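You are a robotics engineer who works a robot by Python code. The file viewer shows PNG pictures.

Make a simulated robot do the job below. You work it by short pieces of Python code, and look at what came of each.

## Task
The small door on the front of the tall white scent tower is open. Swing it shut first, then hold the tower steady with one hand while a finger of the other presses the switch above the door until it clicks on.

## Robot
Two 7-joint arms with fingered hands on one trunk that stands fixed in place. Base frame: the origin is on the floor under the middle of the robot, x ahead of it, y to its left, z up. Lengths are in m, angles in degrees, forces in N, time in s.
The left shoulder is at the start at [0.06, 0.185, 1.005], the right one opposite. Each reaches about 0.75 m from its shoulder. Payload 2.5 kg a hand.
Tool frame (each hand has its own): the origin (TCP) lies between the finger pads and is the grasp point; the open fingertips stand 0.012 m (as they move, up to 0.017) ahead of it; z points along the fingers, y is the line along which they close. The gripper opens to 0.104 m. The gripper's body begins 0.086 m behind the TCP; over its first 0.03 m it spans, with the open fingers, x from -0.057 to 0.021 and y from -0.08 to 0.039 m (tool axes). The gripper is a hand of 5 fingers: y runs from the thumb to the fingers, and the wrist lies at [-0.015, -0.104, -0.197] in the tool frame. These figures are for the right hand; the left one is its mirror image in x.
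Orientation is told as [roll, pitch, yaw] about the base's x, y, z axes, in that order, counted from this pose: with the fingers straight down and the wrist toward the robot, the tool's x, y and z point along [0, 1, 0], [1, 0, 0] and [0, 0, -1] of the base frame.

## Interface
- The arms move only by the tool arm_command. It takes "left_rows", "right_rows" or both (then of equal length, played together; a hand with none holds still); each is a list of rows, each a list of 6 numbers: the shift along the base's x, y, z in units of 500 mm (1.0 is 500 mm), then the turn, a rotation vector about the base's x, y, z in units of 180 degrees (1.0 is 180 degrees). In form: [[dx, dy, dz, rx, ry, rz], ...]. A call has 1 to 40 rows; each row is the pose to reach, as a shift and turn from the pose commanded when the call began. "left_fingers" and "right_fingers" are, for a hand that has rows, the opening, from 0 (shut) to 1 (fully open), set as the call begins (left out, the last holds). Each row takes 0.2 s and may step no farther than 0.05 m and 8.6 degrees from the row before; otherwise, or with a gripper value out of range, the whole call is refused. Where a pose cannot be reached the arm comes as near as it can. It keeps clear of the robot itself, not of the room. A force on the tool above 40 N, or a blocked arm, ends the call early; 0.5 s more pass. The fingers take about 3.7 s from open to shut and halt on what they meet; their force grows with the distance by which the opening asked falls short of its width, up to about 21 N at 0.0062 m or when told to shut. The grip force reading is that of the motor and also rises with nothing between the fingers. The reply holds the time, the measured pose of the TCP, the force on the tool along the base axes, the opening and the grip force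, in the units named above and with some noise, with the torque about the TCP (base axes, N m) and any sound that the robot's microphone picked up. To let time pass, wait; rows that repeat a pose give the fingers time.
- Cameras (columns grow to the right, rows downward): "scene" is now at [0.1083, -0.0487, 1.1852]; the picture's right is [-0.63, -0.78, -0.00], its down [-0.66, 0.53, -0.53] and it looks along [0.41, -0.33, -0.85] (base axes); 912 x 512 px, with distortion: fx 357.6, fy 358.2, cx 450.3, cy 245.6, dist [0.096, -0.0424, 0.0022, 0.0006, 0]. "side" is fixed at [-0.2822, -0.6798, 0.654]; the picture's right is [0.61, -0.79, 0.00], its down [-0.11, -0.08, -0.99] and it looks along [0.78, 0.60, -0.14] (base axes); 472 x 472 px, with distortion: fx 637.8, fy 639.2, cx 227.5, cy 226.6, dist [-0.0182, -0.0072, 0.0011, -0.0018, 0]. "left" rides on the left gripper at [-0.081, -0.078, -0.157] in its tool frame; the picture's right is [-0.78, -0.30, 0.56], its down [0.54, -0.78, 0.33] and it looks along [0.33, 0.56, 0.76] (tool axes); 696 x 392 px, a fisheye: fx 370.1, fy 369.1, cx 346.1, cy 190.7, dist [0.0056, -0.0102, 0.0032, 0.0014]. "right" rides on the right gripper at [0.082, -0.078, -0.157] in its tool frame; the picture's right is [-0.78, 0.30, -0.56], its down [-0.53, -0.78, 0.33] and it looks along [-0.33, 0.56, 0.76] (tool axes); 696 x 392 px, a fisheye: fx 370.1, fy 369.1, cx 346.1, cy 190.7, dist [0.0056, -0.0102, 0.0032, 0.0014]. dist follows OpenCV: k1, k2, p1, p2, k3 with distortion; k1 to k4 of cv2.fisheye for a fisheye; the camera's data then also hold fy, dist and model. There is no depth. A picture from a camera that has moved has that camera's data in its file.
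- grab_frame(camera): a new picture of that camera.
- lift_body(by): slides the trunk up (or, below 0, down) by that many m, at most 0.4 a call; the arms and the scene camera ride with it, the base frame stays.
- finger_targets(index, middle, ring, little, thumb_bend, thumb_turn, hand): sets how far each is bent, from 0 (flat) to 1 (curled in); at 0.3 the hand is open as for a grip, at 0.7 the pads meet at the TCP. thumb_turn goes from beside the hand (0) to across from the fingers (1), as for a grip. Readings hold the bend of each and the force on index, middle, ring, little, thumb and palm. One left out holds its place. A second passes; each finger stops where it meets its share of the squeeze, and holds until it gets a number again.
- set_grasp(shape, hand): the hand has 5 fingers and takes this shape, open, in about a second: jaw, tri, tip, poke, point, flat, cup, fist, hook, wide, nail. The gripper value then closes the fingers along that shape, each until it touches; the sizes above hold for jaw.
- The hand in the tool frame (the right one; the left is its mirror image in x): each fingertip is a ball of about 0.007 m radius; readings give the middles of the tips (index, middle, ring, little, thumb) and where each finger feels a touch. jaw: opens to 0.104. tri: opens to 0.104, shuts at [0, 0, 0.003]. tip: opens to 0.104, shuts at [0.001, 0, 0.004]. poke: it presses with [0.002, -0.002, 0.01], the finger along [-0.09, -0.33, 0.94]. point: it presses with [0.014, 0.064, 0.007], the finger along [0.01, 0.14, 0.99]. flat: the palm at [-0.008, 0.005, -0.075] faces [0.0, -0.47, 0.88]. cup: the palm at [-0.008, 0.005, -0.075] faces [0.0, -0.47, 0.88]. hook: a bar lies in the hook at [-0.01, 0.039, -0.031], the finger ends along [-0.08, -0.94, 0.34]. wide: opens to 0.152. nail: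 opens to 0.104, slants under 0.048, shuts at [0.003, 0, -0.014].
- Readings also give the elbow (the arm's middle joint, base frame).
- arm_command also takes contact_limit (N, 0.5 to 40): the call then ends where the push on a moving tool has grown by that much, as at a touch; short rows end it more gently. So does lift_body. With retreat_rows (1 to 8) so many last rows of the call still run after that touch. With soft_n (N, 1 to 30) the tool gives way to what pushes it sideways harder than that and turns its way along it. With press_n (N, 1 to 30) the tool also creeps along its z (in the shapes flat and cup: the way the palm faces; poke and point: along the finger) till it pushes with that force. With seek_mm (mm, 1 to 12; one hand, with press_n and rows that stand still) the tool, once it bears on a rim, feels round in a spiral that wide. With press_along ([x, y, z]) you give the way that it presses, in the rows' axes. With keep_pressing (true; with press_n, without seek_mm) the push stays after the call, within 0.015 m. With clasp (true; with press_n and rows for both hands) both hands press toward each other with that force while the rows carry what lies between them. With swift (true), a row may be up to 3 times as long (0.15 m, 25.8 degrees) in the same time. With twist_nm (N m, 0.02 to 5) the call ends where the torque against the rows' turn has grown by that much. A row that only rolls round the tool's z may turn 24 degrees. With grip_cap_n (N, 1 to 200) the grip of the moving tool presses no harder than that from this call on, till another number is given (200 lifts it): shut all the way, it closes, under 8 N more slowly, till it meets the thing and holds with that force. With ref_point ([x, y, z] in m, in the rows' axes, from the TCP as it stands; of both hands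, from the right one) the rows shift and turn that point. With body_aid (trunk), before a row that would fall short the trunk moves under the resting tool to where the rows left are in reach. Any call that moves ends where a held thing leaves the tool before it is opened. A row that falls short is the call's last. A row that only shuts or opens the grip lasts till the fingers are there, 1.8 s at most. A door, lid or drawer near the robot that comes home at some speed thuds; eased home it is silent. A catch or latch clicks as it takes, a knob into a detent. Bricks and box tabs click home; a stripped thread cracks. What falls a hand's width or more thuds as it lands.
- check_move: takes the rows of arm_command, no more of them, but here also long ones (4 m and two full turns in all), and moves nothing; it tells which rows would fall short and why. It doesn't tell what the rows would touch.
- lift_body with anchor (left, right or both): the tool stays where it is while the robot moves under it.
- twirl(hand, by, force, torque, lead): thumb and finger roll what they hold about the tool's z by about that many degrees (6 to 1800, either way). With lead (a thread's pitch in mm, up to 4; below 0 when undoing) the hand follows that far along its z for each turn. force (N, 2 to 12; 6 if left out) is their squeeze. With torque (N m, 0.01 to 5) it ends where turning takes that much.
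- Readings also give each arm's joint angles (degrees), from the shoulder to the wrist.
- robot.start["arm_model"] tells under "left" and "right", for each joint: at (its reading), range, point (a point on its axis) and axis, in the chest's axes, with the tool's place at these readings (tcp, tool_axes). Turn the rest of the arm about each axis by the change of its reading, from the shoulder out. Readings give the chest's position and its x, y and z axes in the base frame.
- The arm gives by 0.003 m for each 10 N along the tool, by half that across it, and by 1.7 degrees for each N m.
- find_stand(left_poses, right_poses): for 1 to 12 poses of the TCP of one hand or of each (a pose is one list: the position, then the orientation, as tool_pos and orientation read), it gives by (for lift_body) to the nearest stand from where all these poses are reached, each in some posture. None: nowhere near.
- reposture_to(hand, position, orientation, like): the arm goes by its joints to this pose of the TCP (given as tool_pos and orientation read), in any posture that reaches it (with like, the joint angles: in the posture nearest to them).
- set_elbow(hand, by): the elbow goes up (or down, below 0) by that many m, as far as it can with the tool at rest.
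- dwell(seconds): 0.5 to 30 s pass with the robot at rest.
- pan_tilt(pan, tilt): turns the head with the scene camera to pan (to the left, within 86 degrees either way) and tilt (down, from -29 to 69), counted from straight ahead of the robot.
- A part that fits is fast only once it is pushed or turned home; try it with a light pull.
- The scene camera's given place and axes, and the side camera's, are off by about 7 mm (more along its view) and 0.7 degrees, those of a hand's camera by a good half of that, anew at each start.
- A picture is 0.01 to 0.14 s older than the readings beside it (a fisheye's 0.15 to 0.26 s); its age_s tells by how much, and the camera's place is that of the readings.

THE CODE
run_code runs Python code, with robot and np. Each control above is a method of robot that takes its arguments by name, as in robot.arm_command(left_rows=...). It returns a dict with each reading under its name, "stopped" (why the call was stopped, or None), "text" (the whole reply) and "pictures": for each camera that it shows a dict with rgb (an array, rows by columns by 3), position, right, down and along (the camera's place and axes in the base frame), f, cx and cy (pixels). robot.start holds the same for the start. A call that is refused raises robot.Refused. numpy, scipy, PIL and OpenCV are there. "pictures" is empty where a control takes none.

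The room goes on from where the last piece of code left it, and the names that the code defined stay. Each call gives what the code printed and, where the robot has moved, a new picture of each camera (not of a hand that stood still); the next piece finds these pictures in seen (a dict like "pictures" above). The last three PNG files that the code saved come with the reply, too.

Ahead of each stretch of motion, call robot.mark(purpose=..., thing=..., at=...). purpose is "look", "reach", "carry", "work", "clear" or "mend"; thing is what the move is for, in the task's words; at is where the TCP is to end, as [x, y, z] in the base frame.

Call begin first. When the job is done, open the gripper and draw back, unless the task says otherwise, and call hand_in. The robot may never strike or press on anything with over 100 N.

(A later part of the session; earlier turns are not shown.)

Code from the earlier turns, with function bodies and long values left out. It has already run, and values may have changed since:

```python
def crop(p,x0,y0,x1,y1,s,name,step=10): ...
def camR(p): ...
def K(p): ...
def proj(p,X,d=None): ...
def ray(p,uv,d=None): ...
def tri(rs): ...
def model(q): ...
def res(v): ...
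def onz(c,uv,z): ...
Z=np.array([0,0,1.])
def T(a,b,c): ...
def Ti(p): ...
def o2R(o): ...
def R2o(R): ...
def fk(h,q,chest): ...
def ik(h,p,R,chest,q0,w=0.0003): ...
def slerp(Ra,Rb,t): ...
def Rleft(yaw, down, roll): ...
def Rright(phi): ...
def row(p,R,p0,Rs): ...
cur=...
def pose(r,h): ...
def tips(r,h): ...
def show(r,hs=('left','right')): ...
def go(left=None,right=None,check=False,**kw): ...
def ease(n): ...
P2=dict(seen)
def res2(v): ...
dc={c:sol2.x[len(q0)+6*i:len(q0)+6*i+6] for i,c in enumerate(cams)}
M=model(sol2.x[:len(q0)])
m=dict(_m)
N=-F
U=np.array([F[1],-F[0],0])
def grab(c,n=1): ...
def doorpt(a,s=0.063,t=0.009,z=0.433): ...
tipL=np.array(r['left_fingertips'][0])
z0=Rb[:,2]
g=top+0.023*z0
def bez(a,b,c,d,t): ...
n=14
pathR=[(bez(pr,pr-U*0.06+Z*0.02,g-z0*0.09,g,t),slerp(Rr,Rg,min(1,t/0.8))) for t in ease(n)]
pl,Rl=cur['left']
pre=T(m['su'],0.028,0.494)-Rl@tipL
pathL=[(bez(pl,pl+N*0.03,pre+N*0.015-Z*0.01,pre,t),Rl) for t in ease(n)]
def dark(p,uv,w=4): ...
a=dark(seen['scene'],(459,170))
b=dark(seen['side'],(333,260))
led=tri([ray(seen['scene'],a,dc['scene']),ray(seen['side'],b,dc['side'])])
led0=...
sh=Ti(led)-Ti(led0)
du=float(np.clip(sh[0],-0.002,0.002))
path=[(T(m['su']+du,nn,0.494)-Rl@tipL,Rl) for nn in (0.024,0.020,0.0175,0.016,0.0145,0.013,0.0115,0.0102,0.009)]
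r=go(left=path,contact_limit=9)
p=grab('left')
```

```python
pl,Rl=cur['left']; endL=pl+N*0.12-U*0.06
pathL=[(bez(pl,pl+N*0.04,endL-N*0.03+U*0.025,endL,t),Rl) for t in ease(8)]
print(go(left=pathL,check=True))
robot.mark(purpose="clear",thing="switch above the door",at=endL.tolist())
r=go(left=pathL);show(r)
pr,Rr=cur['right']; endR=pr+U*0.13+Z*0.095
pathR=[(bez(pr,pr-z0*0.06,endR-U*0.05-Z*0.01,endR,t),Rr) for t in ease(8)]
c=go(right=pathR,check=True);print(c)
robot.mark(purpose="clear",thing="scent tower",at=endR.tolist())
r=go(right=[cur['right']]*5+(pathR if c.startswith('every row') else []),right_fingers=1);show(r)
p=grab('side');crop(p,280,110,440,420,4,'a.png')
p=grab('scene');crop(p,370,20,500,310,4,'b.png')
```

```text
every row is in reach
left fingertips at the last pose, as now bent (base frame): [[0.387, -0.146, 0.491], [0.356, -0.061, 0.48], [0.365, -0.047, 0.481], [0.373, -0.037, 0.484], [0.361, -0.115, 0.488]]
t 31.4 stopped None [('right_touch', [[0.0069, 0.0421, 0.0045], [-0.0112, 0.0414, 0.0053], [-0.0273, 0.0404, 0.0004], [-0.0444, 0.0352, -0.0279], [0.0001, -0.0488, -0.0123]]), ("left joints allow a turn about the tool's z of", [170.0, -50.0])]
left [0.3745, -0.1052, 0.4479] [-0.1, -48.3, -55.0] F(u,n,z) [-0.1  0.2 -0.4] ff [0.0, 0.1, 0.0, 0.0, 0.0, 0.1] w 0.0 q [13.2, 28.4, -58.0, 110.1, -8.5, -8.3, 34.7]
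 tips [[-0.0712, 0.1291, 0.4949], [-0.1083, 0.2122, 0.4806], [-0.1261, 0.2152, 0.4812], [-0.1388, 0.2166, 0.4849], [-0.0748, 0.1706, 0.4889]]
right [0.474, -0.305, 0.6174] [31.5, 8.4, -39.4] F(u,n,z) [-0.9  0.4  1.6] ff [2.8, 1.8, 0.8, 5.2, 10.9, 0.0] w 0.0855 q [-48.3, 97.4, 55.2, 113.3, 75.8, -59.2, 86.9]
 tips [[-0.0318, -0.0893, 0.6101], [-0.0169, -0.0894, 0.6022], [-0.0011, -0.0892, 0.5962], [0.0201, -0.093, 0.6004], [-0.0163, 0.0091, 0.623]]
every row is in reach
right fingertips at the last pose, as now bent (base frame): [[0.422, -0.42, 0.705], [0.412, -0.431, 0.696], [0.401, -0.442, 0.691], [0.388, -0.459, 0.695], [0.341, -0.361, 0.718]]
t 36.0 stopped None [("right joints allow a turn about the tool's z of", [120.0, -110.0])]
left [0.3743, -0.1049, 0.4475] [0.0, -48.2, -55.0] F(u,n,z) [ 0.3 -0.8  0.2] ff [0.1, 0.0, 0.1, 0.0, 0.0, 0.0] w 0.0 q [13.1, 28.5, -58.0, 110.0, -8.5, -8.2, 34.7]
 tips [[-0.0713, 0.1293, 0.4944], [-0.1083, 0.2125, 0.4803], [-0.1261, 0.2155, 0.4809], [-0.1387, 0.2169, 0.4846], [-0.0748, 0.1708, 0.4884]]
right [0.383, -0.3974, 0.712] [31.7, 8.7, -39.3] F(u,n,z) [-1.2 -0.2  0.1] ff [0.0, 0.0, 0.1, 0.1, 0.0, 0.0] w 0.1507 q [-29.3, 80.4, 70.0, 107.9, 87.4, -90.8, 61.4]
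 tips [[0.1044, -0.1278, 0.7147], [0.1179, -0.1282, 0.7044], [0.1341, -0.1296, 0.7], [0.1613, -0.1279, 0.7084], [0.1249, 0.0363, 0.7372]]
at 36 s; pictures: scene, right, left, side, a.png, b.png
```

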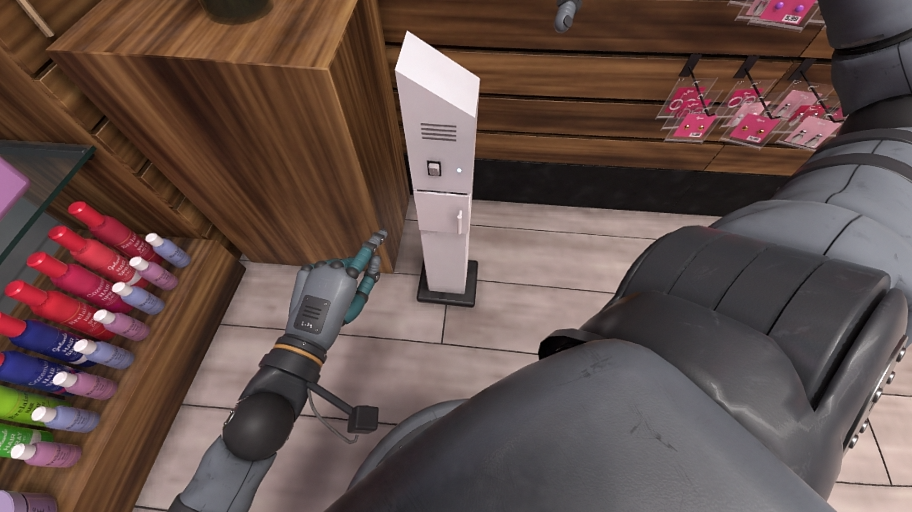

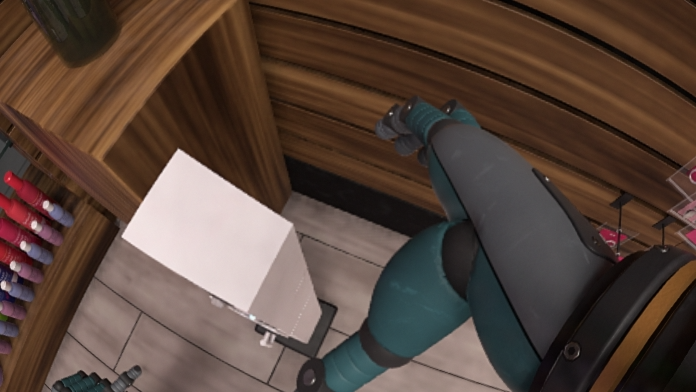

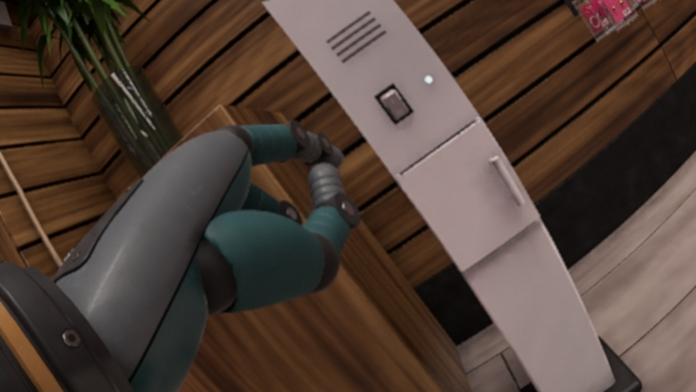

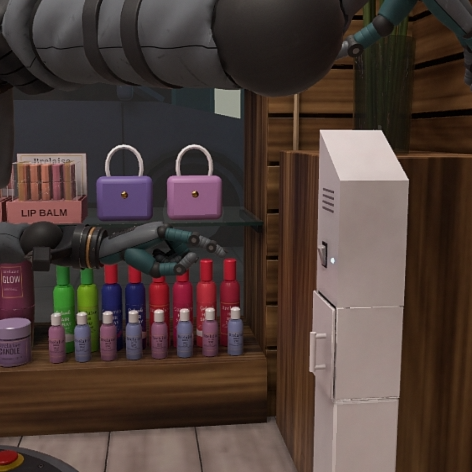

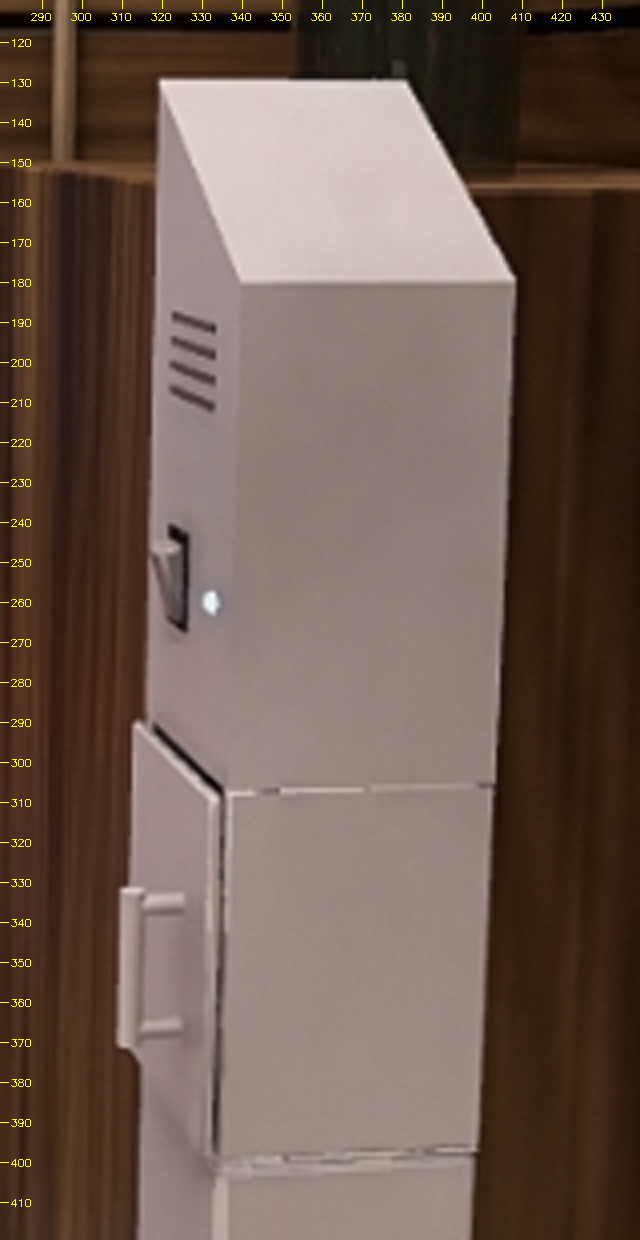

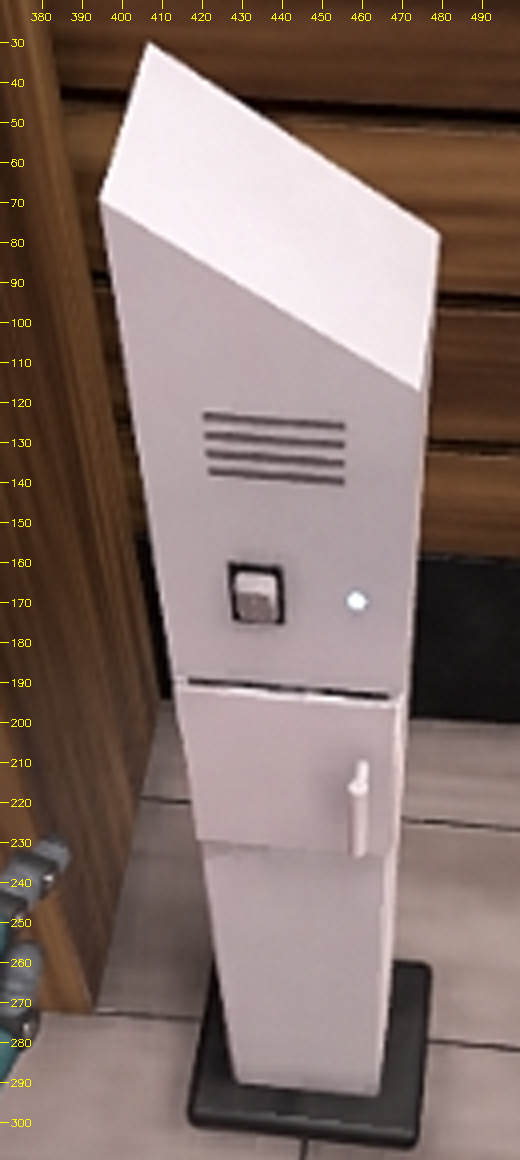

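```python
robot.mark(purpose="clear",thing="scent tower",at=endL.tolist())
r=robot.set_grasp(shape="jaw",hand="left");show(r)
```

```text
t 36.9 stopped None []
left [0.3742, -0.1051, 0.4474] [-0.1, -48.2, -55.0] F(u,n,z) [ 0.1  0.4 -0.9] ff [0.1, 0.0, 0.0, 0.0, 0.1, 0.0] w 0.0961 q [13.2, 28.4, -58.0, 110.0, -8.5, -8.2, 34.7]
 tips [[-0.0779, 0.1292, 0.4856], [-0.096, 0.1272, 0.4861], [-0.1127, 0.1268, 0.4865], [-0.131, 0.1389, 0.4919], [-0.0964, 0.201, 0.4055]]
right [0.383, -0.3975, 0.7123] [31.7, 8.7, -39.3] F(u,n,z) [1.  0.4 0.2] ff [0.1, 0.0, 0.1, 0.0, 0.0, 0.0] w 0.1507 q [-29.3, 80.5, 70.0, 107.9, 87.4, -90.9, 61.4]
 tips [[0.1045, -0.1279, 0.715], [0.118, -0.1283, 0.7047], [0.1341, -0.1296, 0.7003], [0.1614, -0.128, 0.7087], [0.125, 0.0362, 0.7375]]
at 37 s; pictures: scene, left, side
```

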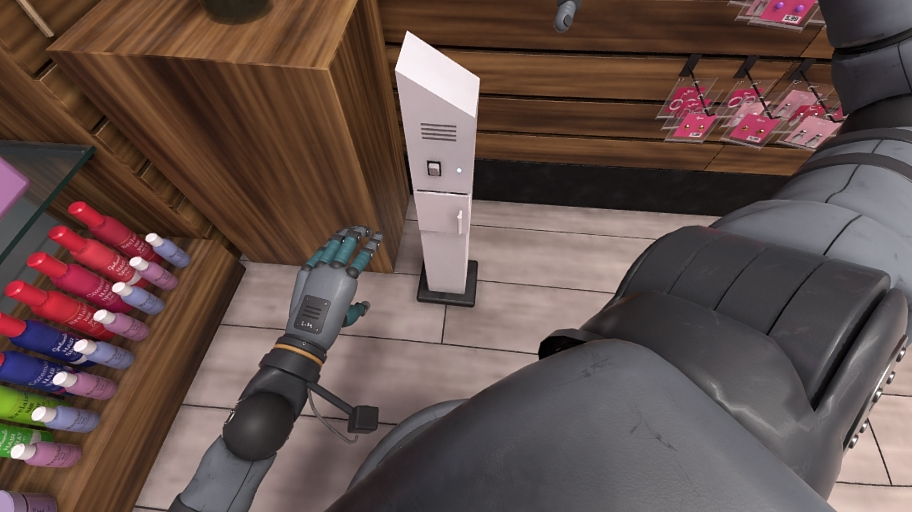

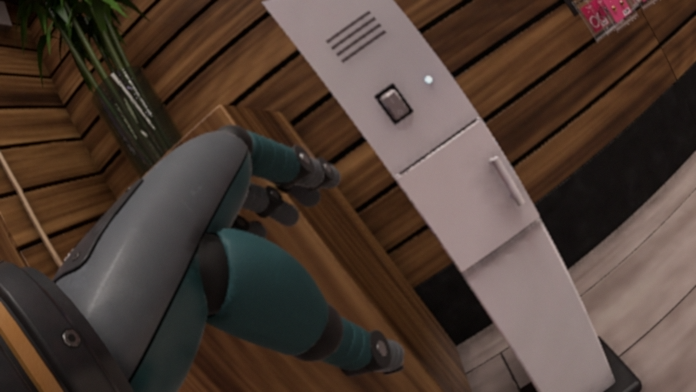

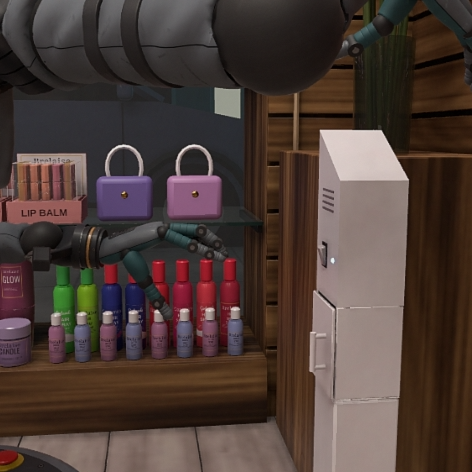

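Request:
hand_in()

```text
Handed in.
```

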